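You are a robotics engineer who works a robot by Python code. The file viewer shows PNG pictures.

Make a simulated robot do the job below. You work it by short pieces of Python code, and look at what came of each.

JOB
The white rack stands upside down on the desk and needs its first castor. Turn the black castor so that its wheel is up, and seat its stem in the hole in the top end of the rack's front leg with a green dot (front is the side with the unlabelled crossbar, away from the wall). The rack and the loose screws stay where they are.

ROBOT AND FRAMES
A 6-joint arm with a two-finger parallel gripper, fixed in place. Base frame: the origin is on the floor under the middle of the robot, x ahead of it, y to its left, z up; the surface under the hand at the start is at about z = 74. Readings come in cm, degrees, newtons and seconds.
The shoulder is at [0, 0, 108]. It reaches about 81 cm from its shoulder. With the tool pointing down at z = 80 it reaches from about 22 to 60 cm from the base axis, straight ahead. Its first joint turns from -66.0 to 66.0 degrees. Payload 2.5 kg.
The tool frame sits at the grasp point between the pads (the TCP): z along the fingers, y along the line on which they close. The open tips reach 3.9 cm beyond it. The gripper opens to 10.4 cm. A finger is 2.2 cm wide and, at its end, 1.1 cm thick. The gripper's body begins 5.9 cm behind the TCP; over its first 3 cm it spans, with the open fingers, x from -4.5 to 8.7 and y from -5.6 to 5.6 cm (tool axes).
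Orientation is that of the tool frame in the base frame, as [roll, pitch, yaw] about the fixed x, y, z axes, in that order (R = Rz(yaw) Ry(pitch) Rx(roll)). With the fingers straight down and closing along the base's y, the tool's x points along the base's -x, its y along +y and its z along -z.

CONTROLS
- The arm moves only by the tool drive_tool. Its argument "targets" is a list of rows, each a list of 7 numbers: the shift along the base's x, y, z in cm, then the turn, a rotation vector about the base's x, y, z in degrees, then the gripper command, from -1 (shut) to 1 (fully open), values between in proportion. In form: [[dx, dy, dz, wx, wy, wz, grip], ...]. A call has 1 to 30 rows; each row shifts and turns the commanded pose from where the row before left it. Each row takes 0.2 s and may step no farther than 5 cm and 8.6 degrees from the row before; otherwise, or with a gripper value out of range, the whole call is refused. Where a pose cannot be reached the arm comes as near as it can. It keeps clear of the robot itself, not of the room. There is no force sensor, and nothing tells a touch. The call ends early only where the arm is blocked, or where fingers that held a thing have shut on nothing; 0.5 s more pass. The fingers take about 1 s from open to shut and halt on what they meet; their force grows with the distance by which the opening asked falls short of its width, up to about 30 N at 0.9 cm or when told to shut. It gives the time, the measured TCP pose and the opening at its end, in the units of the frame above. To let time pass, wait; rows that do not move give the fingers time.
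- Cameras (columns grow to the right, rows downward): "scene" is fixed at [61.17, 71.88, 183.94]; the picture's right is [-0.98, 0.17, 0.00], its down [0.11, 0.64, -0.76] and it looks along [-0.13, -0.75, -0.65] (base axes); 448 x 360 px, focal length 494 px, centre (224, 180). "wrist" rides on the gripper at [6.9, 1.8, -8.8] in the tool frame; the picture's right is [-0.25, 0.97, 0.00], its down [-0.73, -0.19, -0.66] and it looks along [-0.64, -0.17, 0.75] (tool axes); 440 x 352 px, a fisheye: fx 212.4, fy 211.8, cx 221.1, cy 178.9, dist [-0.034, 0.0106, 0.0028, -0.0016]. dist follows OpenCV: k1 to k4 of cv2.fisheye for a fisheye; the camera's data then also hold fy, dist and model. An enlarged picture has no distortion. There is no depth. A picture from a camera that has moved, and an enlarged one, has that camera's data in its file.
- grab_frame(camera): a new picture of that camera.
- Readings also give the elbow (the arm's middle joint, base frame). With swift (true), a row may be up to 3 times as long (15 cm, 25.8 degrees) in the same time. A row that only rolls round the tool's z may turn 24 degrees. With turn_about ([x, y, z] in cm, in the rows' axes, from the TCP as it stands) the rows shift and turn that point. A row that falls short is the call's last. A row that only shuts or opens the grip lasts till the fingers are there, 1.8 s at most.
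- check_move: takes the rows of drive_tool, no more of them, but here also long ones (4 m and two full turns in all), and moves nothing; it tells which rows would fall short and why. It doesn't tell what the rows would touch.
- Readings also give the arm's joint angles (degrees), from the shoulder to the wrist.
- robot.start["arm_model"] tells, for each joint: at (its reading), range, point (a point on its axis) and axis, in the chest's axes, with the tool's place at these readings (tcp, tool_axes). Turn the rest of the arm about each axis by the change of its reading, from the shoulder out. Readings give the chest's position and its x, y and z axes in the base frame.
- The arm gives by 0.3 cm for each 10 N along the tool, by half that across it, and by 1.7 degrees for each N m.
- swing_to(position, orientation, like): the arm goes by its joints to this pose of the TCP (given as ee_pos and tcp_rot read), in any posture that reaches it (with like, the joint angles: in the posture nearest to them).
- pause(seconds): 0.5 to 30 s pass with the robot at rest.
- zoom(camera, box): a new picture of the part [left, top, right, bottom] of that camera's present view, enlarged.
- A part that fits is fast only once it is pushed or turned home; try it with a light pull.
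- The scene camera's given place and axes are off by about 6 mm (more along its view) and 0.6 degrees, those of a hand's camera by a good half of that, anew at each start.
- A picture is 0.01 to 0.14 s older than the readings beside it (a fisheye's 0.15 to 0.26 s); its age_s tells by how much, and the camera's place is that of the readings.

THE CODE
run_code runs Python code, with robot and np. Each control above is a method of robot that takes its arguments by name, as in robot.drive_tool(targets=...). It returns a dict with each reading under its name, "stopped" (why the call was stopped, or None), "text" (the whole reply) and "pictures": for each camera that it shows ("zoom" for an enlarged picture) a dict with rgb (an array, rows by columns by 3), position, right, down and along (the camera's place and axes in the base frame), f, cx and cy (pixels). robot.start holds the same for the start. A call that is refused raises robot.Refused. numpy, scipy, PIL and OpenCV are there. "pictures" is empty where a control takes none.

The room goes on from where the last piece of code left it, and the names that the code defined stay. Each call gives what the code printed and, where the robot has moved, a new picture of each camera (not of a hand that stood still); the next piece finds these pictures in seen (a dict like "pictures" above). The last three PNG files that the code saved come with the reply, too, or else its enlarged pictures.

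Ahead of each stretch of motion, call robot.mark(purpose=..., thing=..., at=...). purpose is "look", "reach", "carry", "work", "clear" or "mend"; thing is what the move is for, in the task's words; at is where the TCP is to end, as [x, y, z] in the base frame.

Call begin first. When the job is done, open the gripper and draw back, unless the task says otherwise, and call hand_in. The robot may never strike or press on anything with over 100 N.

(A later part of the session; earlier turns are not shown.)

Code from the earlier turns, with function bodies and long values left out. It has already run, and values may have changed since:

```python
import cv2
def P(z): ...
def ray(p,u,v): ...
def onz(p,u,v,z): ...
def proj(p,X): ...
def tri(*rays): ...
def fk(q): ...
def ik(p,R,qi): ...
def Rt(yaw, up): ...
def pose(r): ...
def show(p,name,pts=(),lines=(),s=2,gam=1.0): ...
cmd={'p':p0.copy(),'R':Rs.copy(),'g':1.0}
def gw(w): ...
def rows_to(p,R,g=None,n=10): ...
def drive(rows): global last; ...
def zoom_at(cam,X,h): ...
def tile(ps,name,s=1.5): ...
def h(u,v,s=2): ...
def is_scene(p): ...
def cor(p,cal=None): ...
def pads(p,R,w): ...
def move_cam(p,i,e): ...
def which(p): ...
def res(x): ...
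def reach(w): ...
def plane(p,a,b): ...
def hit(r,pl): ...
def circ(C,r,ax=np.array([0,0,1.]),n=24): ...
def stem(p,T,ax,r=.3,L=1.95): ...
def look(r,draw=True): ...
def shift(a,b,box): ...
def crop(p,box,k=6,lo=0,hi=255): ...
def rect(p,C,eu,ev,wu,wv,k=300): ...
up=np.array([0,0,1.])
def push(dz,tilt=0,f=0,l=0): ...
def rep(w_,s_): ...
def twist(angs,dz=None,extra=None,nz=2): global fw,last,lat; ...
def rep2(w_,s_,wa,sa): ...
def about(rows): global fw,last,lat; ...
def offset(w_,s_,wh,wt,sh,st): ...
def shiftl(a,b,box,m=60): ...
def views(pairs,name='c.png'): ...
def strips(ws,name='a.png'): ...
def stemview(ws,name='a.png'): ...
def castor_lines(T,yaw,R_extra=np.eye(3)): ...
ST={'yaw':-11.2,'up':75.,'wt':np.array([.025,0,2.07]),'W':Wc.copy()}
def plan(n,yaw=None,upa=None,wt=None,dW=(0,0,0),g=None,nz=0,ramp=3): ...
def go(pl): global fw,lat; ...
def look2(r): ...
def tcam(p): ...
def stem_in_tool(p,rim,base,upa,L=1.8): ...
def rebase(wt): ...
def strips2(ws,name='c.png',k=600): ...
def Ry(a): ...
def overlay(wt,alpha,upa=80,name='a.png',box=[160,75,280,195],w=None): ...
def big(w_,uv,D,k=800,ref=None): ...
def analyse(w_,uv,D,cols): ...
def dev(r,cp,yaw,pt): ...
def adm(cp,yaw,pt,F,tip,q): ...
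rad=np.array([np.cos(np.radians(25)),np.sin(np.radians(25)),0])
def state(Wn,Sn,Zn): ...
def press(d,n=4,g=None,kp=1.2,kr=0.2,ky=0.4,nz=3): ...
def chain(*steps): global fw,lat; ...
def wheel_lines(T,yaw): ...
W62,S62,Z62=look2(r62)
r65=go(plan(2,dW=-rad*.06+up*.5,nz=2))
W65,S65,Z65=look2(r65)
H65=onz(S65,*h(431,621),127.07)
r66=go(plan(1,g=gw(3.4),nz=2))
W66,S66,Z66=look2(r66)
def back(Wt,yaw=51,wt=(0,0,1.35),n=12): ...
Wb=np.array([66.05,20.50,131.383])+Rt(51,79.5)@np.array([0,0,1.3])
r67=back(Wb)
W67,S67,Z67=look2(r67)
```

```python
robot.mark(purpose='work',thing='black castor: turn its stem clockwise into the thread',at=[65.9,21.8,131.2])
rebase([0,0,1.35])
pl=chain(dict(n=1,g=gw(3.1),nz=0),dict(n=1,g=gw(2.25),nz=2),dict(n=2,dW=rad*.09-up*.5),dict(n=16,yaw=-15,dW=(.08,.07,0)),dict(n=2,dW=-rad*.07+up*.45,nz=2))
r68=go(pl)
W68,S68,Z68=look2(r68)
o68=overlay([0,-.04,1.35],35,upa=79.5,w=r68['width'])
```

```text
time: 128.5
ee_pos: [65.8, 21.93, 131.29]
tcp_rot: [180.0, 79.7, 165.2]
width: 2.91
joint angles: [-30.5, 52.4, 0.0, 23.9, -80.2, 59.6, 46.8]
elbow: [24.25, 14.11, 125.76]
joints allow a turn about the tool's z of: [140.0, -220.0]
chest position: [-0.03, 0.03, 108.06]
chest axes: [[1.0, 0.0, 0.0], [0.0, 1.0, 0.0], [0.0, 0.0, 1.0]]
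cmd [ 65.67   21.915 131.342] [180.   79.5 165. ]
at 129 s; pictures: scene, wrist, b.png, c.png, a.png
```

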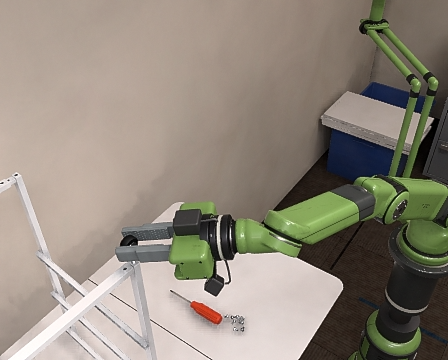

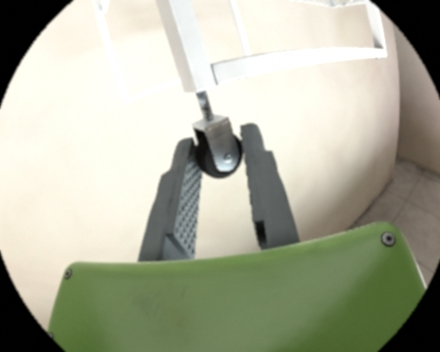

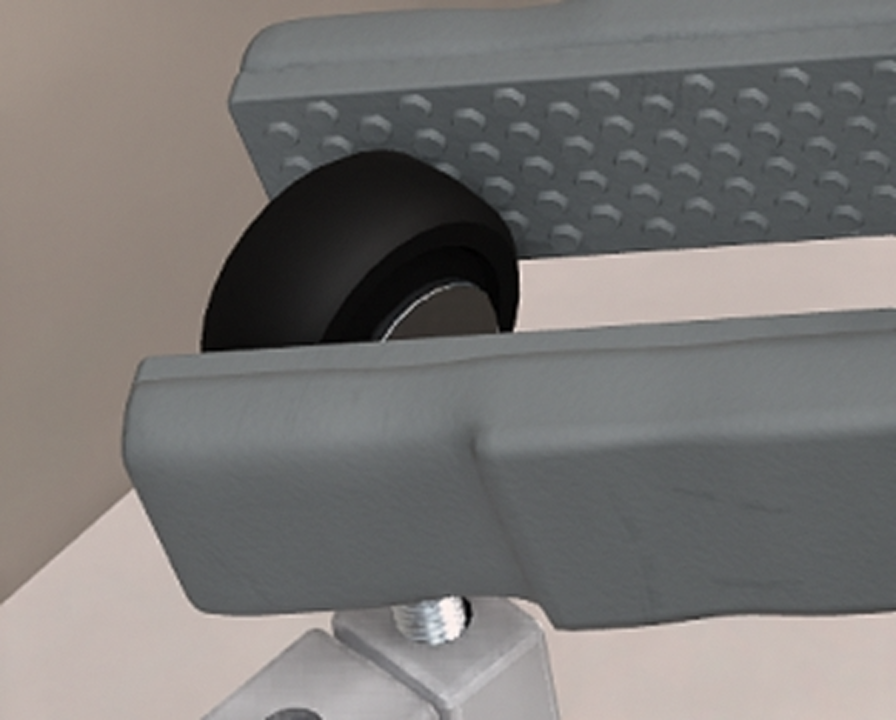

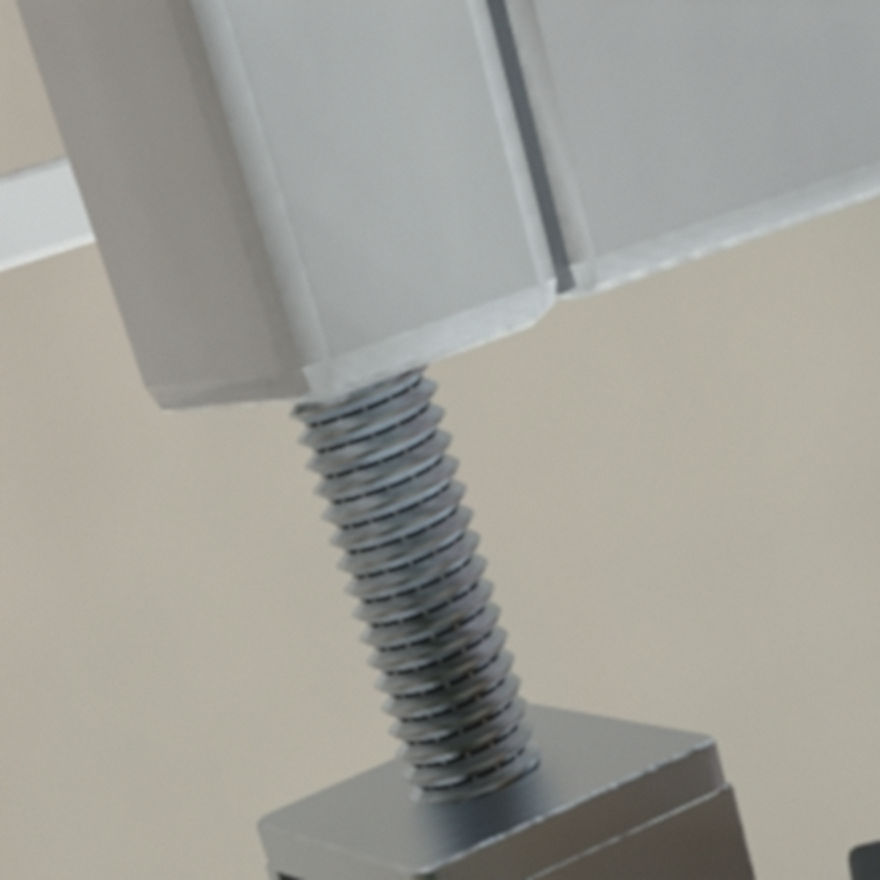

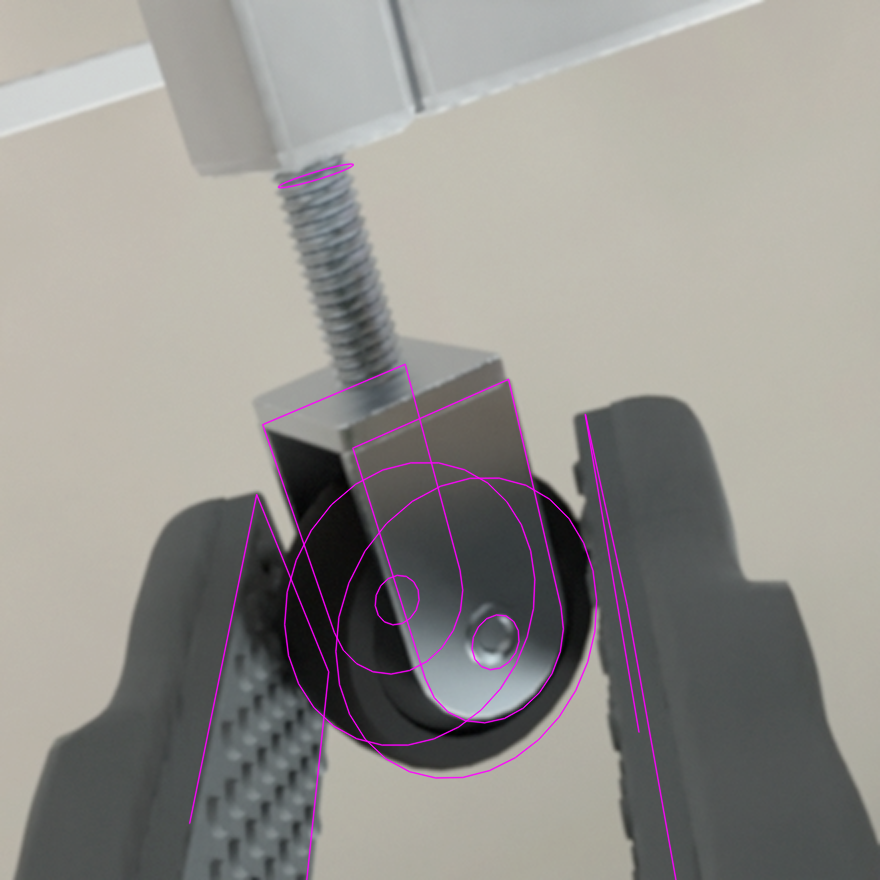

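```python
def adv(Za,Zb,boxes,tb=(330,410,470,520)):
    s=np.mean([shiftl(Za,Zb,b,80)[:2] for b in boxes],0)
    Zc=dict(Zb);Zc['rgb']=cv2.warpAffine(np.array(Zb['rgb']).astype(np.uint8),np.float32([[1,0,-s[0]/2],[0,1,-s[1]/2]]),np.array(Zb['rgb']).shape[1::-1],flags=cv2.INTER_CUBIC)
    t=shiftl(Za,Zc,list(tb),12);print('leg',s,'thread rel',t,'along mm',round((t[0]*.25+t[1]*.97)/25.5,2))
adv(Z66,Z68,[[160,340,290,440],[520,240,590,350]])
H68=onz(S68,*h(431,618),127.07);print(H68)
show(S68,'b.png',lines=castor_lines(H68-.2*up,-49)+wheel_lines(H68-.2*up,-49),gam=.6)
```

```text
leg [-39.   -1.5] thread rel (12.0, -0.5, 0.82) along mm 0.1
[ 66.99   21.559 127.07 ]
at 129 s; pictures: b.png
```

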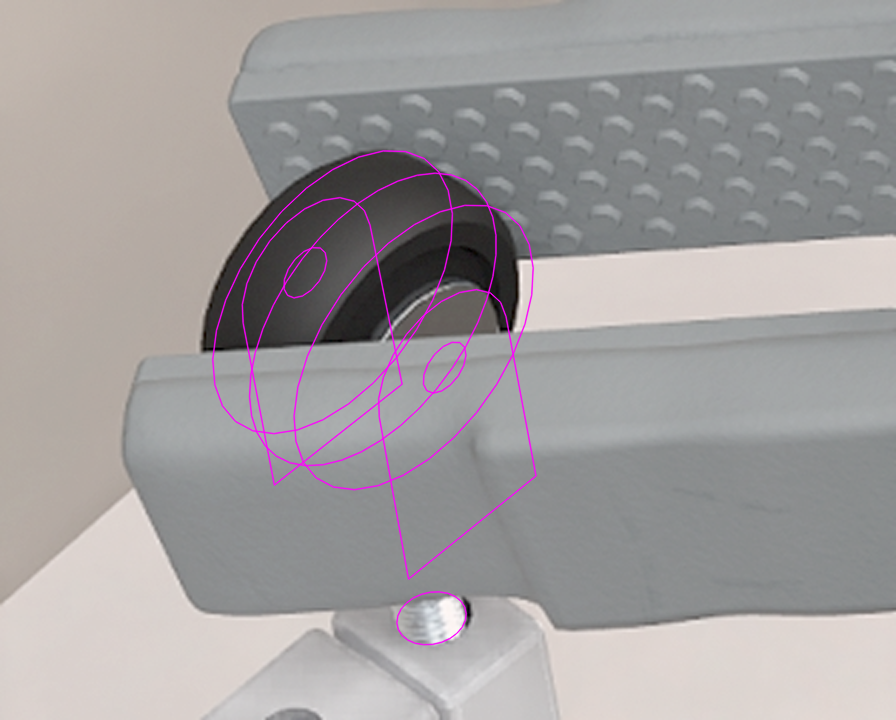

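```python
robot.mark(purpose='work',thing='black castor: new grip for the next clockwise stroke',at=[66.0,20.7,131.2])
r69=go(plan(1,g=gw(3.4),nz=2))
W69,S69,Z69=look2(r69)
adv(Z66,Z69,[[160,340,290,440],[520,240,590,350]])
o69=overlay([0,-.04,1.35],35,upa=79.5,w=r69['width'])
```

```text
time: 129.7
ee_pos: [65.9, 21.84, 131.18]
tcp_rot: [180.0, 79.7, 165.2]
width: 3.38
joint angles: [-30.5, 52.2, 0.0, 24.8, -80.5, 59.3, 47.6]
elbow: [24.1, 14.53, 126.24]
joints allow a turn about the tool's z of: [140.0, -220.0]
chest position: [-0.03, 0.03, 108.06]
chest axes: [[1.0, 0.0, 0.0], [0.0, 1.0, 0.0], [0.0, 0.0, 1.0]]
cmd [ 65.67   21.915 131.342] [180.   79.5 165. ]
leg [-25.75  47.75] thread rel (12.0, -2.5, 0.833) along mm 0.02
at 130 s; pictures: scene, wrist, b.png, c.png, a.png
```

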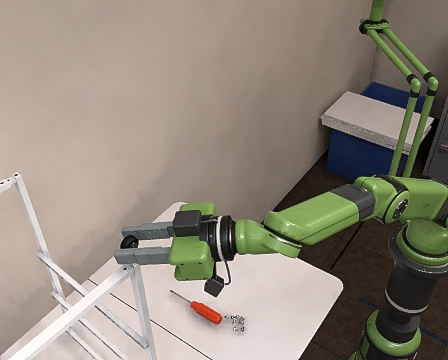

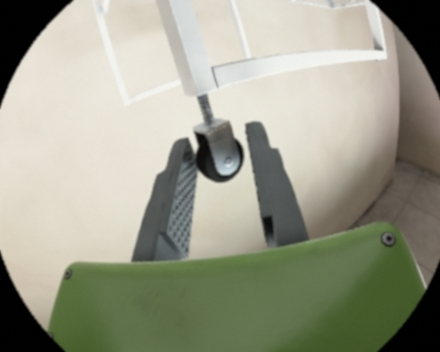

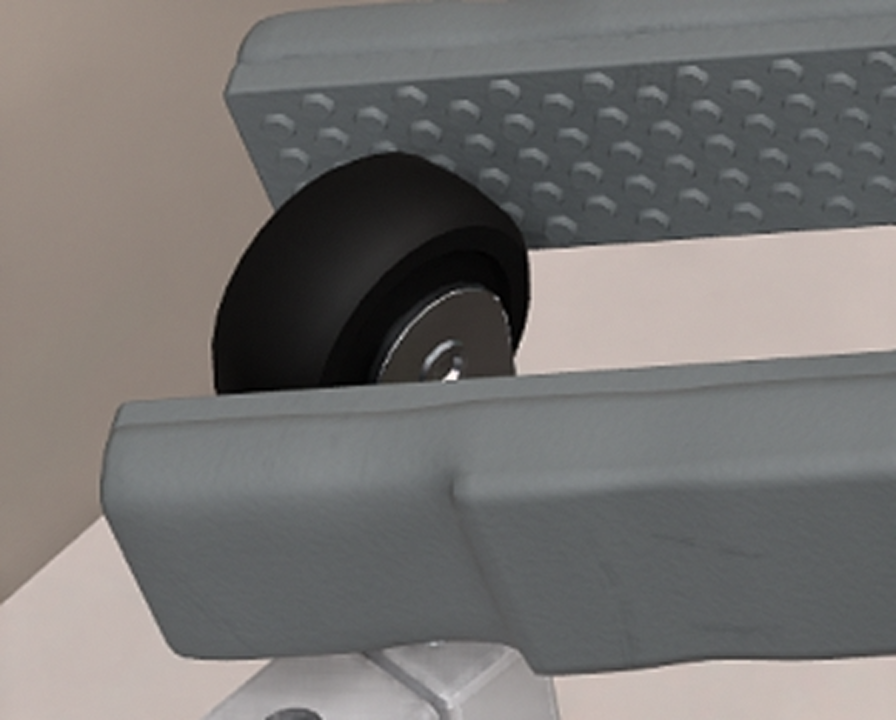

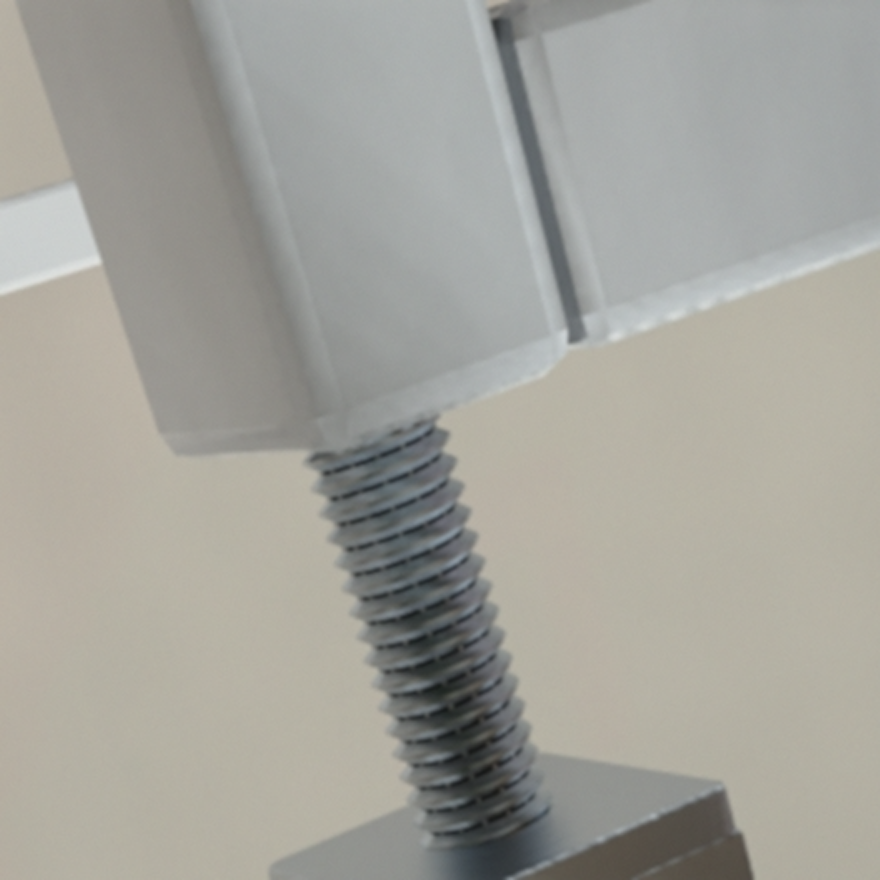

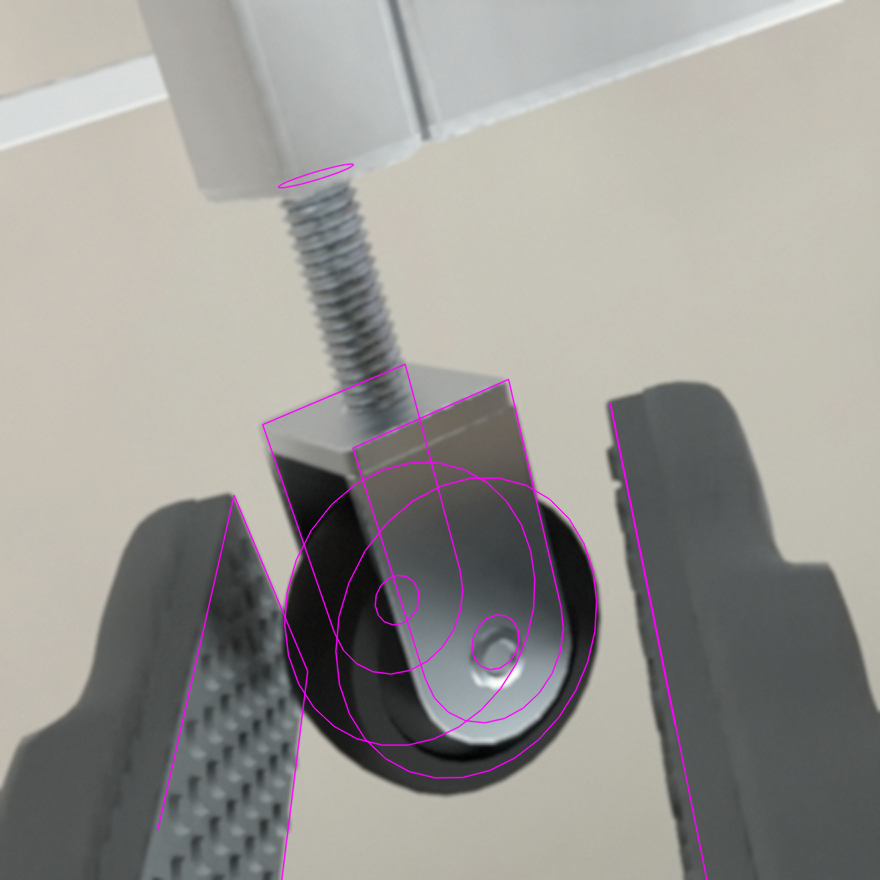

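```python
r70=back(Wb+np.array([0,0,.03]),yaw=40.5,n=10)
W70,S70,Z70=look2(r70)
o70=overlay([0,-.04,1.35],90,upa=79.5,w=r70['width'])
```

```text
time: 133.2
ee_pos: [66.11, 20.72, 131.23]
tcp_rot: [-179.5, 79.6, -141.5]
width: 4.24
joint angles: [-9.2, 40.9, 0.0, 46.6, 55.7, 36.5, -76.6]
elbow: [23.63, 3.74, 131.01]
joints allow a turn about the tool's z of: [250.0, -90.0]
chest position: [-0.03, 0.03, 108.06]
chest axes: [[1.0, 0.0, 0.0], [0.0, 1.0, 0.0], [0.0, 0.0, 1.0]]
cmd [ 65.845  20.631 131.422] [-180.    79.5 -139.5]
at 133 s; pictures: scene, wrist, b.png, c.png, a.png
```

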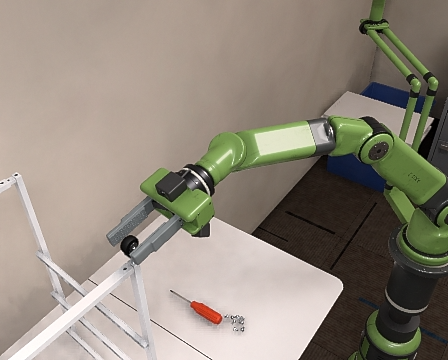

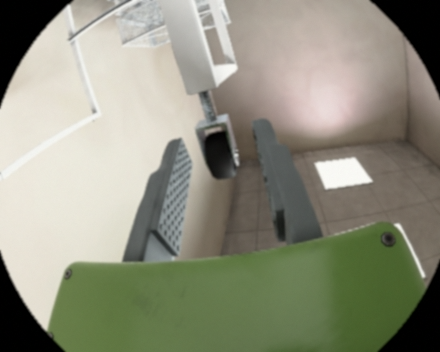

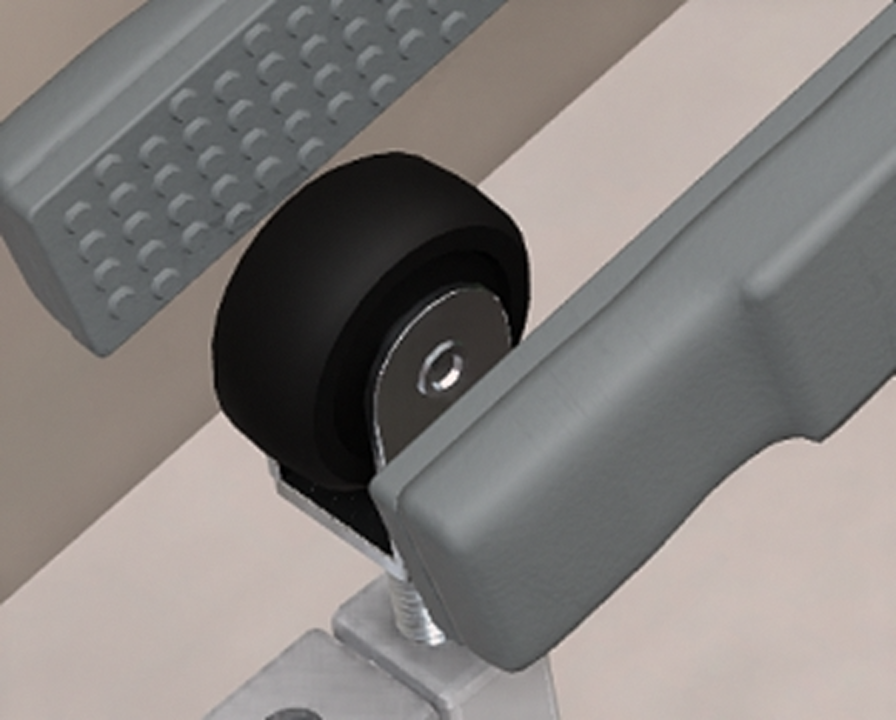

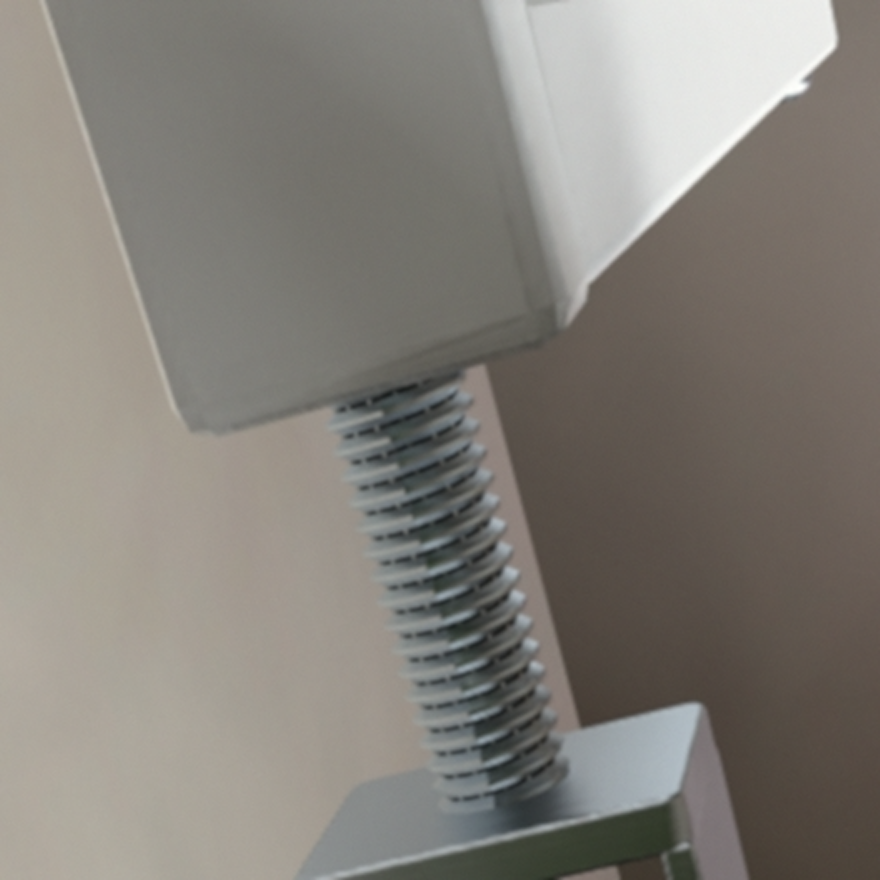

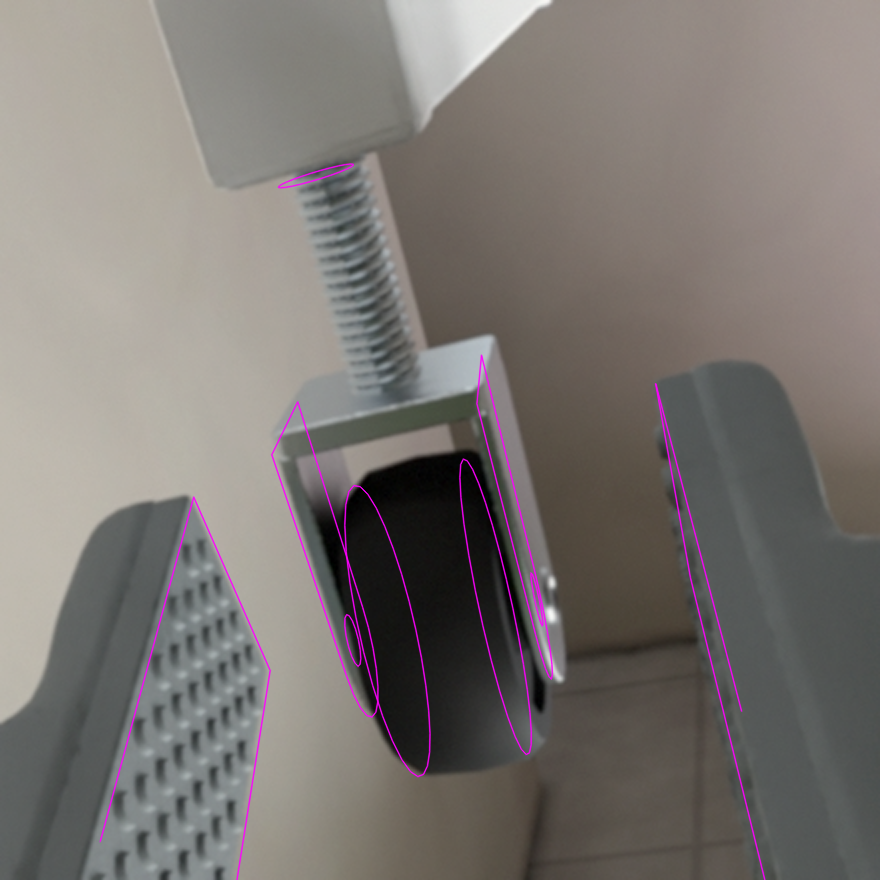

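```python
rebase([0,0.07,1.35])
pl=chain(dict(n=1,wt=[0,0,1.35],g=gw(2.2),nz=1),dict(n=1,g=gw(1.15),nz=2))
r71=go(pl)
W71,S71,Z71=look2(r71)
o71=overlay([0,-.04,1.35],90,upa=79.5,w=r71['width'])
```

```text
time: 135.1
ee_pos: [66.01, 20.84, 131.26]
tcp_rot: [-179.5, 79.6, -141.5]
width: 1.72
joint angles: [-9.3, 40.6, 0.0, 47.2, 56.3, 36.1, -77.0]
elbow: [23.07, 3.94, 131.37]
joints allow a turn about the tool's z of: [250.0, -90.0]
chest position: [-0.03, 0.03, 108.06]
chest axes: [[1.0, 0.0, 0.0], [0.0, 1.0, 0.0], [0.0, 0.0, 1.0]]
cmd [ 65.8    20.685 131.422] [-180.    79.5 -139.5]
at 135 s; pictures: scene, wrist, b.png, c.png, a.png
```

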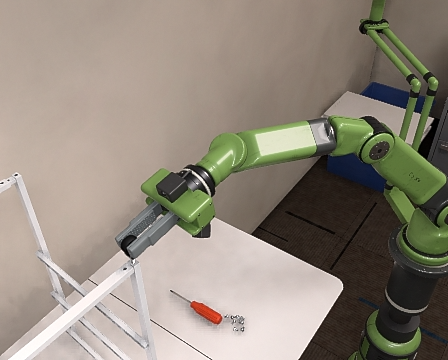

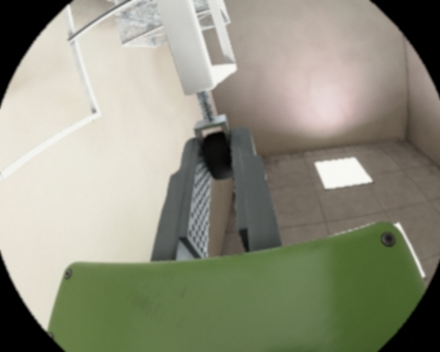

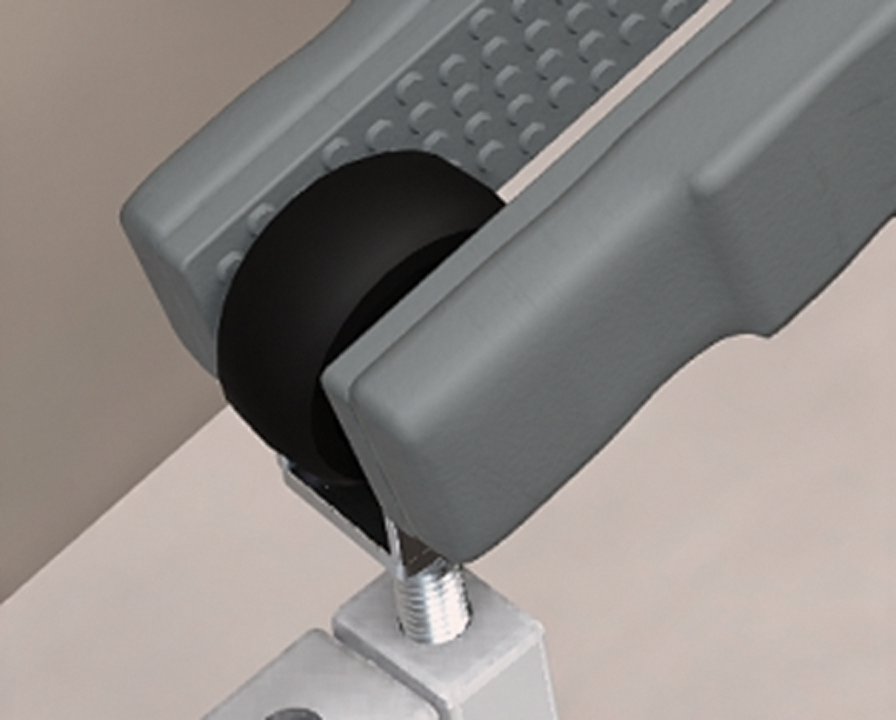

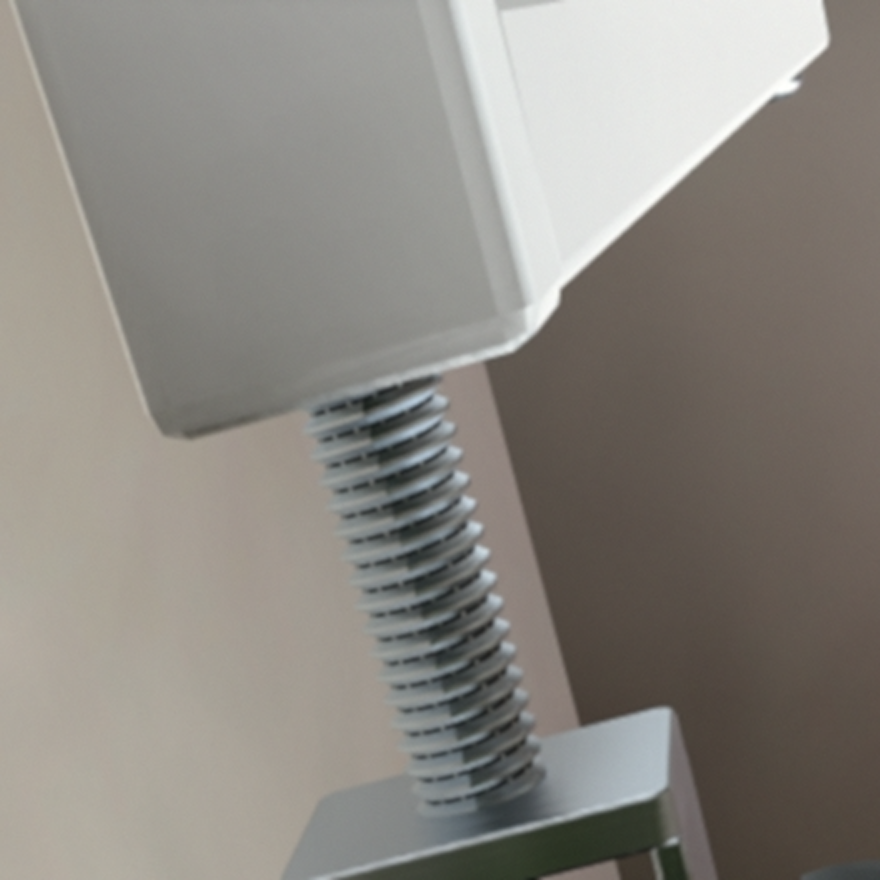

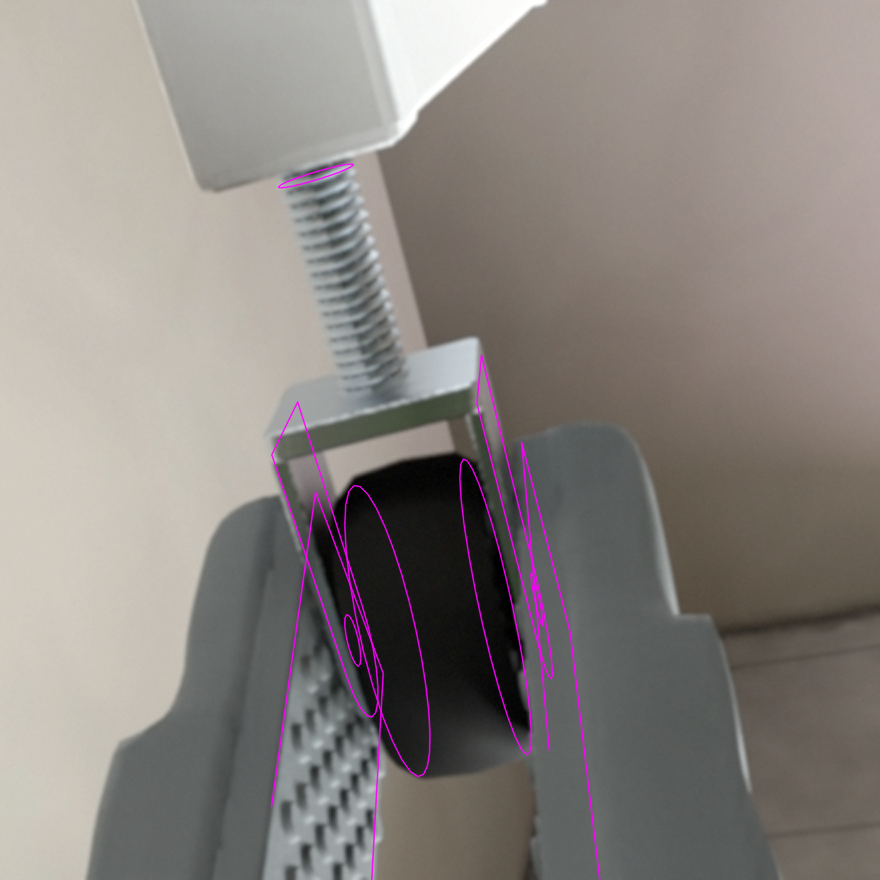

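```python
robot.mark(purpose='work',thing='black castor: turn its stem clockwise into the thread',at=[65.85,21.8,131.2])
ST['yaw']=38.;cmd['R']=Rt(38,79.5);rebase([0,0,1.35]);print(ST)
pl=chain(dict(n=2,dW=rad*.05-up*.45,upa=79.1),dict(n=13,yaw=-15,dW=(.02,0,0)),dict(n=2,dW=-rad*.05+up*.45,upa=79.5,nz=2))
r72=go(pl)
W72,S72,Z72=look2(r72)
adv(Z66,Z72,[[160,340,290,440],[520,240,590,350]])
o72=overlay([0,-.04,1.35],90,upa=79.5,w=r72['width'])
```

```text
{'yaw': 38.0, 'up': 79.5, 'wt': array([0.  , 0.  , 1.35]), 'W': array([ 66.846,  21.502, 131.176])}
time: 139.2
ee_pos: [65.73, 22.01, 131.13]
tcp_rot: [-178.8, 79.4, 166.3]
width: 1.72
joint angles: [-30.7, 52.7, 0.0, 23.1, -79.9, 60.4, 45.7]
elbow: [24.13, 14.41, 125.9]
joints allow a turn about the tool's z of: [120.0, -220.0]
chest position: [-0.03, 0.03, 108.06]
chest axes: [[1.0, 0.0, 0.0], [0.0, 1.0, 0.0], [0.0, 0.0, 1.0]]
cmd [ 65.583  21.845 131.422] [180.   79.5 165. ]
leg [-36.    15.25] thread rel (12.0, 3.5, 0.625) along mm 0.25
at 139 s; pictures: scene, wrist, b.png, c.png, a.png
```

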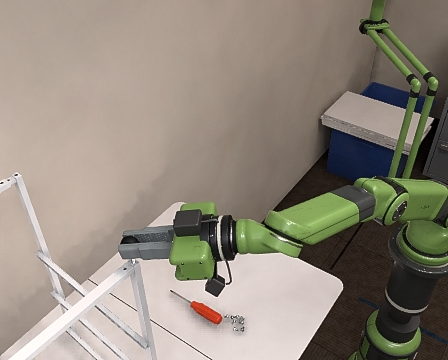

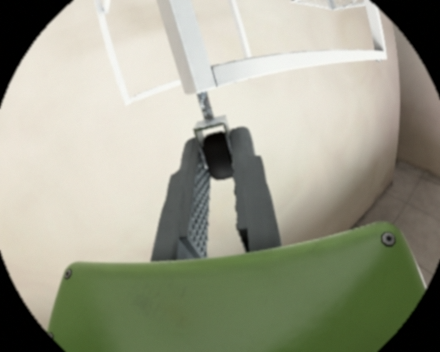

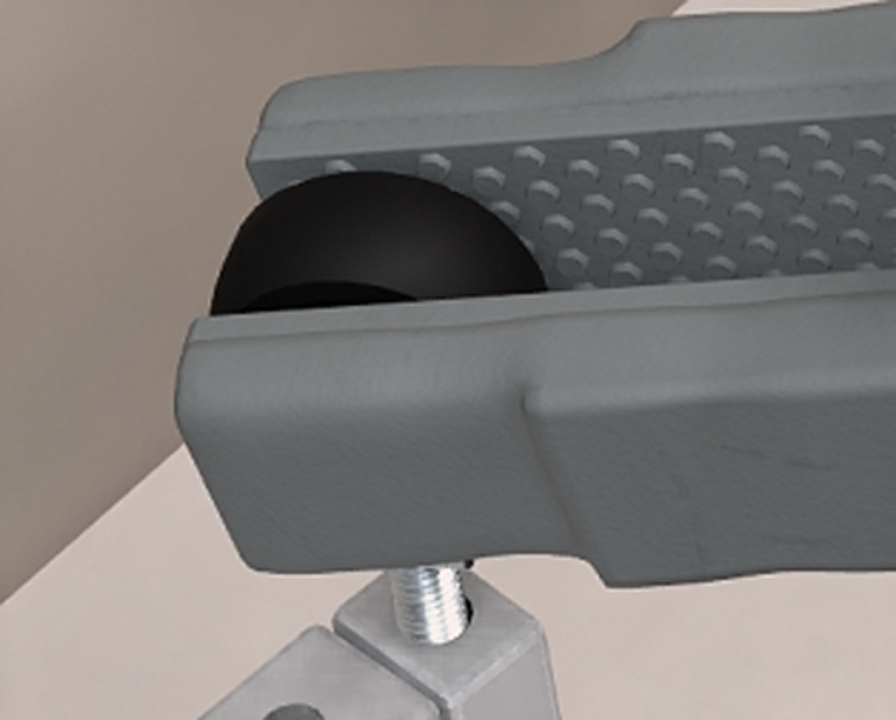

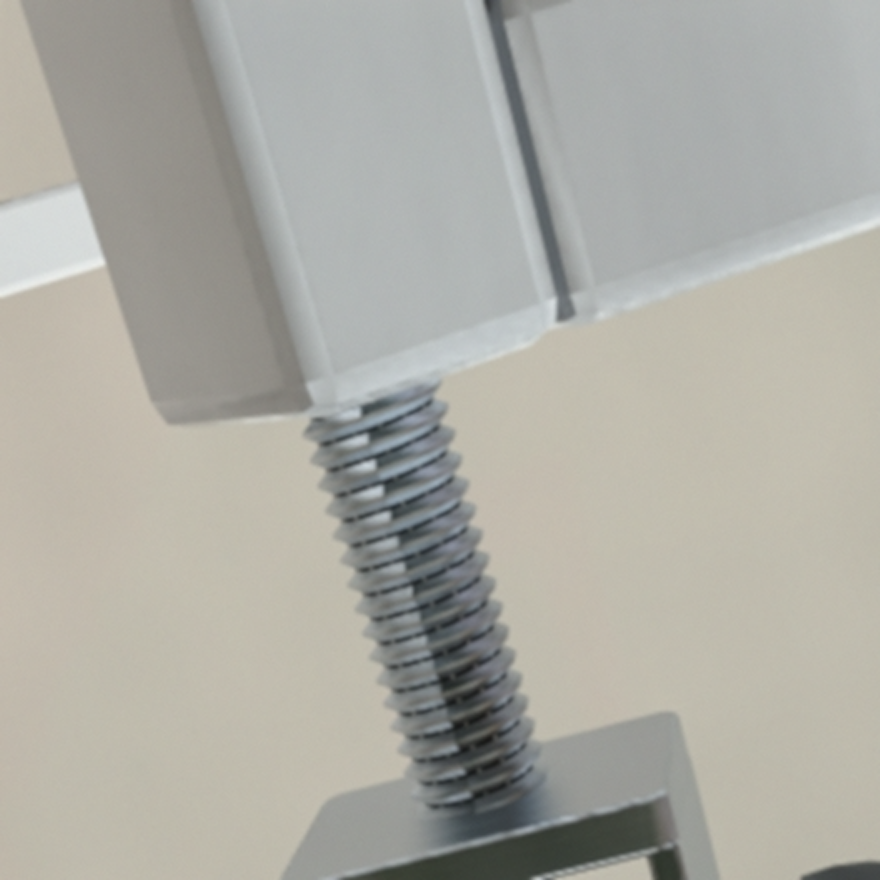

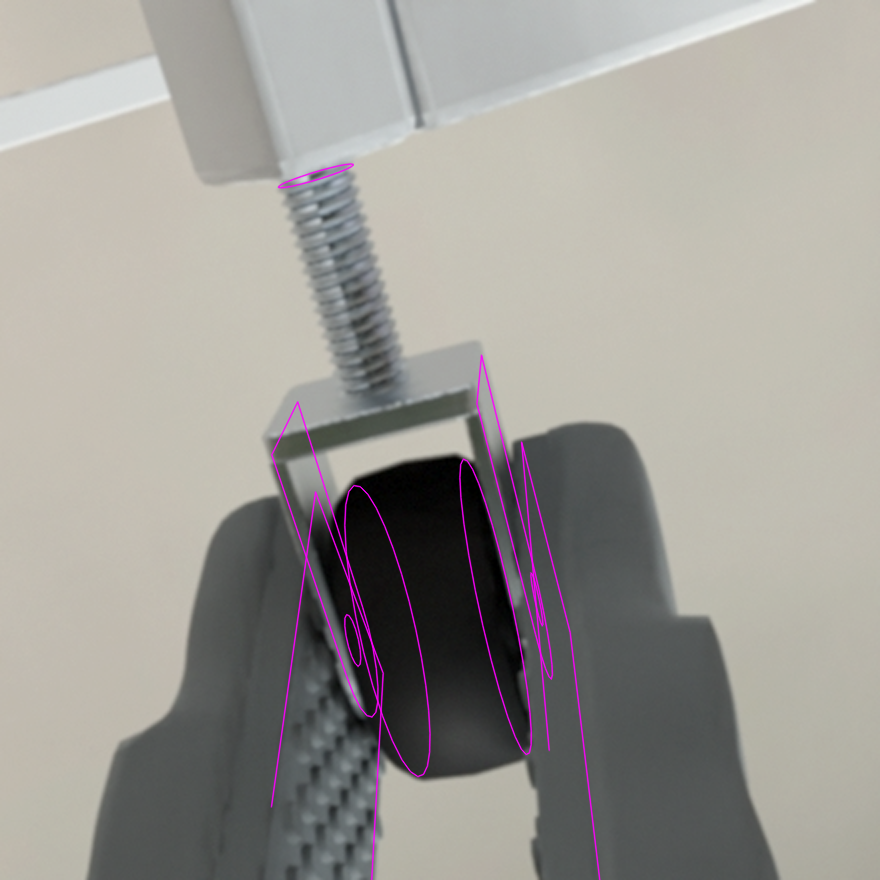

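```python
robot.mark(purpose='work',thing='black castor: new grip for the next clockwise stroke',at=[66.15,20.5,131.25])
r73=go(plan(1,g=gw(2.3),nz=2))
W73,S73,Z73=look2(r73)
o73=overlay([0,-.04,1.35],90,upa=79.5,w=r73['width'])
```

```text
time: 140.4
ee_pos: [65.73, 22.02, 131.13]
tcp_rot: [-178.8, 79.4, 166.3]
width: 2.32
joint angles: [-30.7, 52.7, 0.0, 23.1, -80.0, 60.4, 45.8]
elbow: [24.13, 14.41, 125.9]
joints allow a turn about the tool's z of: [120.0, -220.0]
chest position: [-0.03, 0.03, 108.06]
chest axes: [[1.0, 0.0, 0.0], [0.0, 1.0, 0.0], [0.0, 0.0, 1.0]]
cmd [ 65.583  21.845 131.422] [180.   79.5 165. ]
at 140 s; pictures: scene, wrist, b.png, c.png, a.png
```

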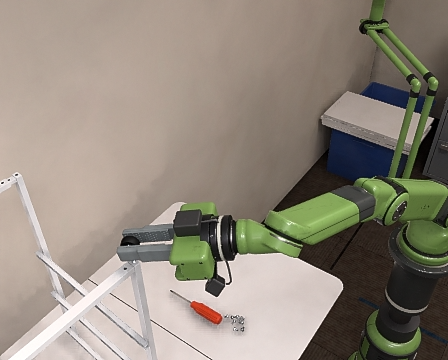

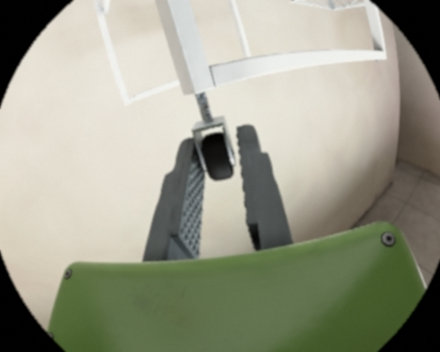

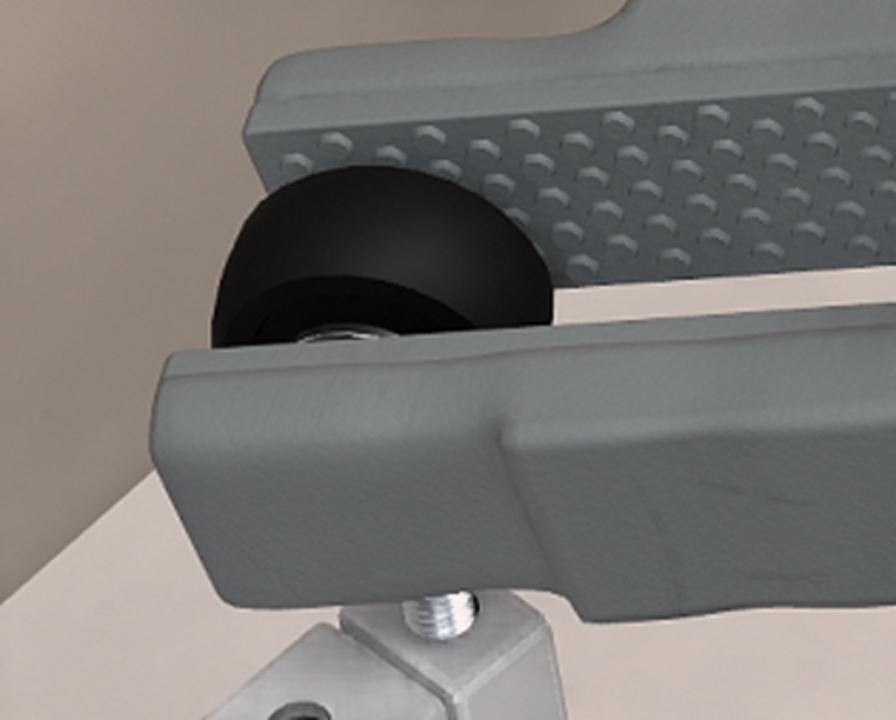

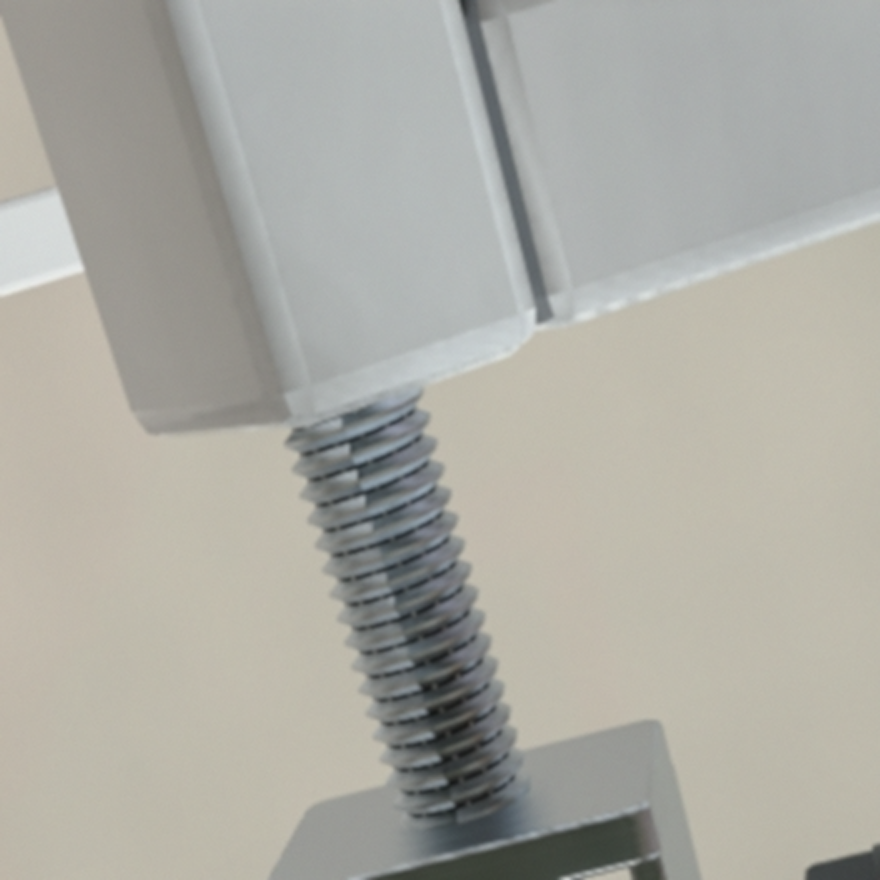

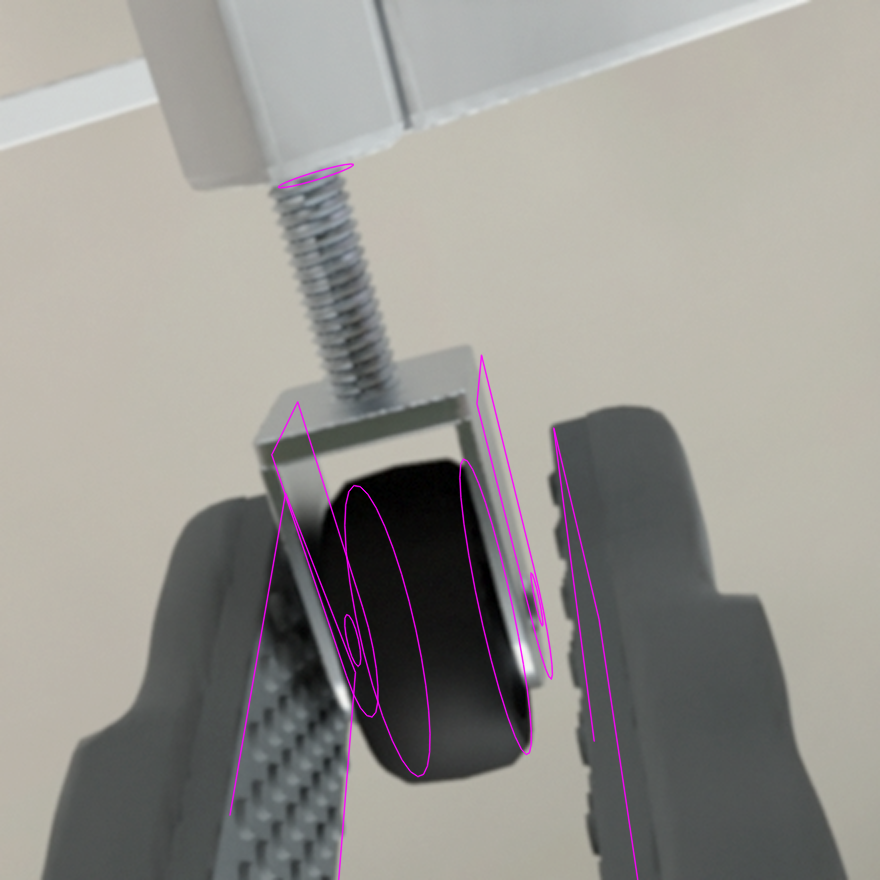

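```python
r74=back([66.82,21.42,131.18],yaw=51,n=12)
W74,S74,Z74=look2(r74)
o74=overlay([0,-.04,1.35],-24,upa=79.5,w=r74['width'])
adv(Z62,Z74,[[150,330,300,450],[500,230,620,360]])
```

```text
time: 144.6
ee_pos: [66.13, 20.49, 131.26]
tcp_rot: [-179.6, 79.3, -128.4]
width: 4.3
joint angles: [-4.9, 53.1, 0.0, 22.3, 47.3, 61.3, -78.7]
elbow: [27.97, 2.21, 125.51]
joints allow a turn about the tool's z of: [250.0, -100.0]
chest position: [-0.03, 0.03, 108.06]
chest axes: [[1.0, 0.0, 0.0], [0.0, 1.0, 0.0], [0.0, 0.0, 1.0]]
cmd [ 65.985  20.388 131.426] [-180.    79.5 -129. ]
leg [ 7.5  16.75] thread rel (12.0, 8.0, 0.916) along mm 0.42
at 145 s; pictures: scene, wrist, b.png, c.png, a.png
```

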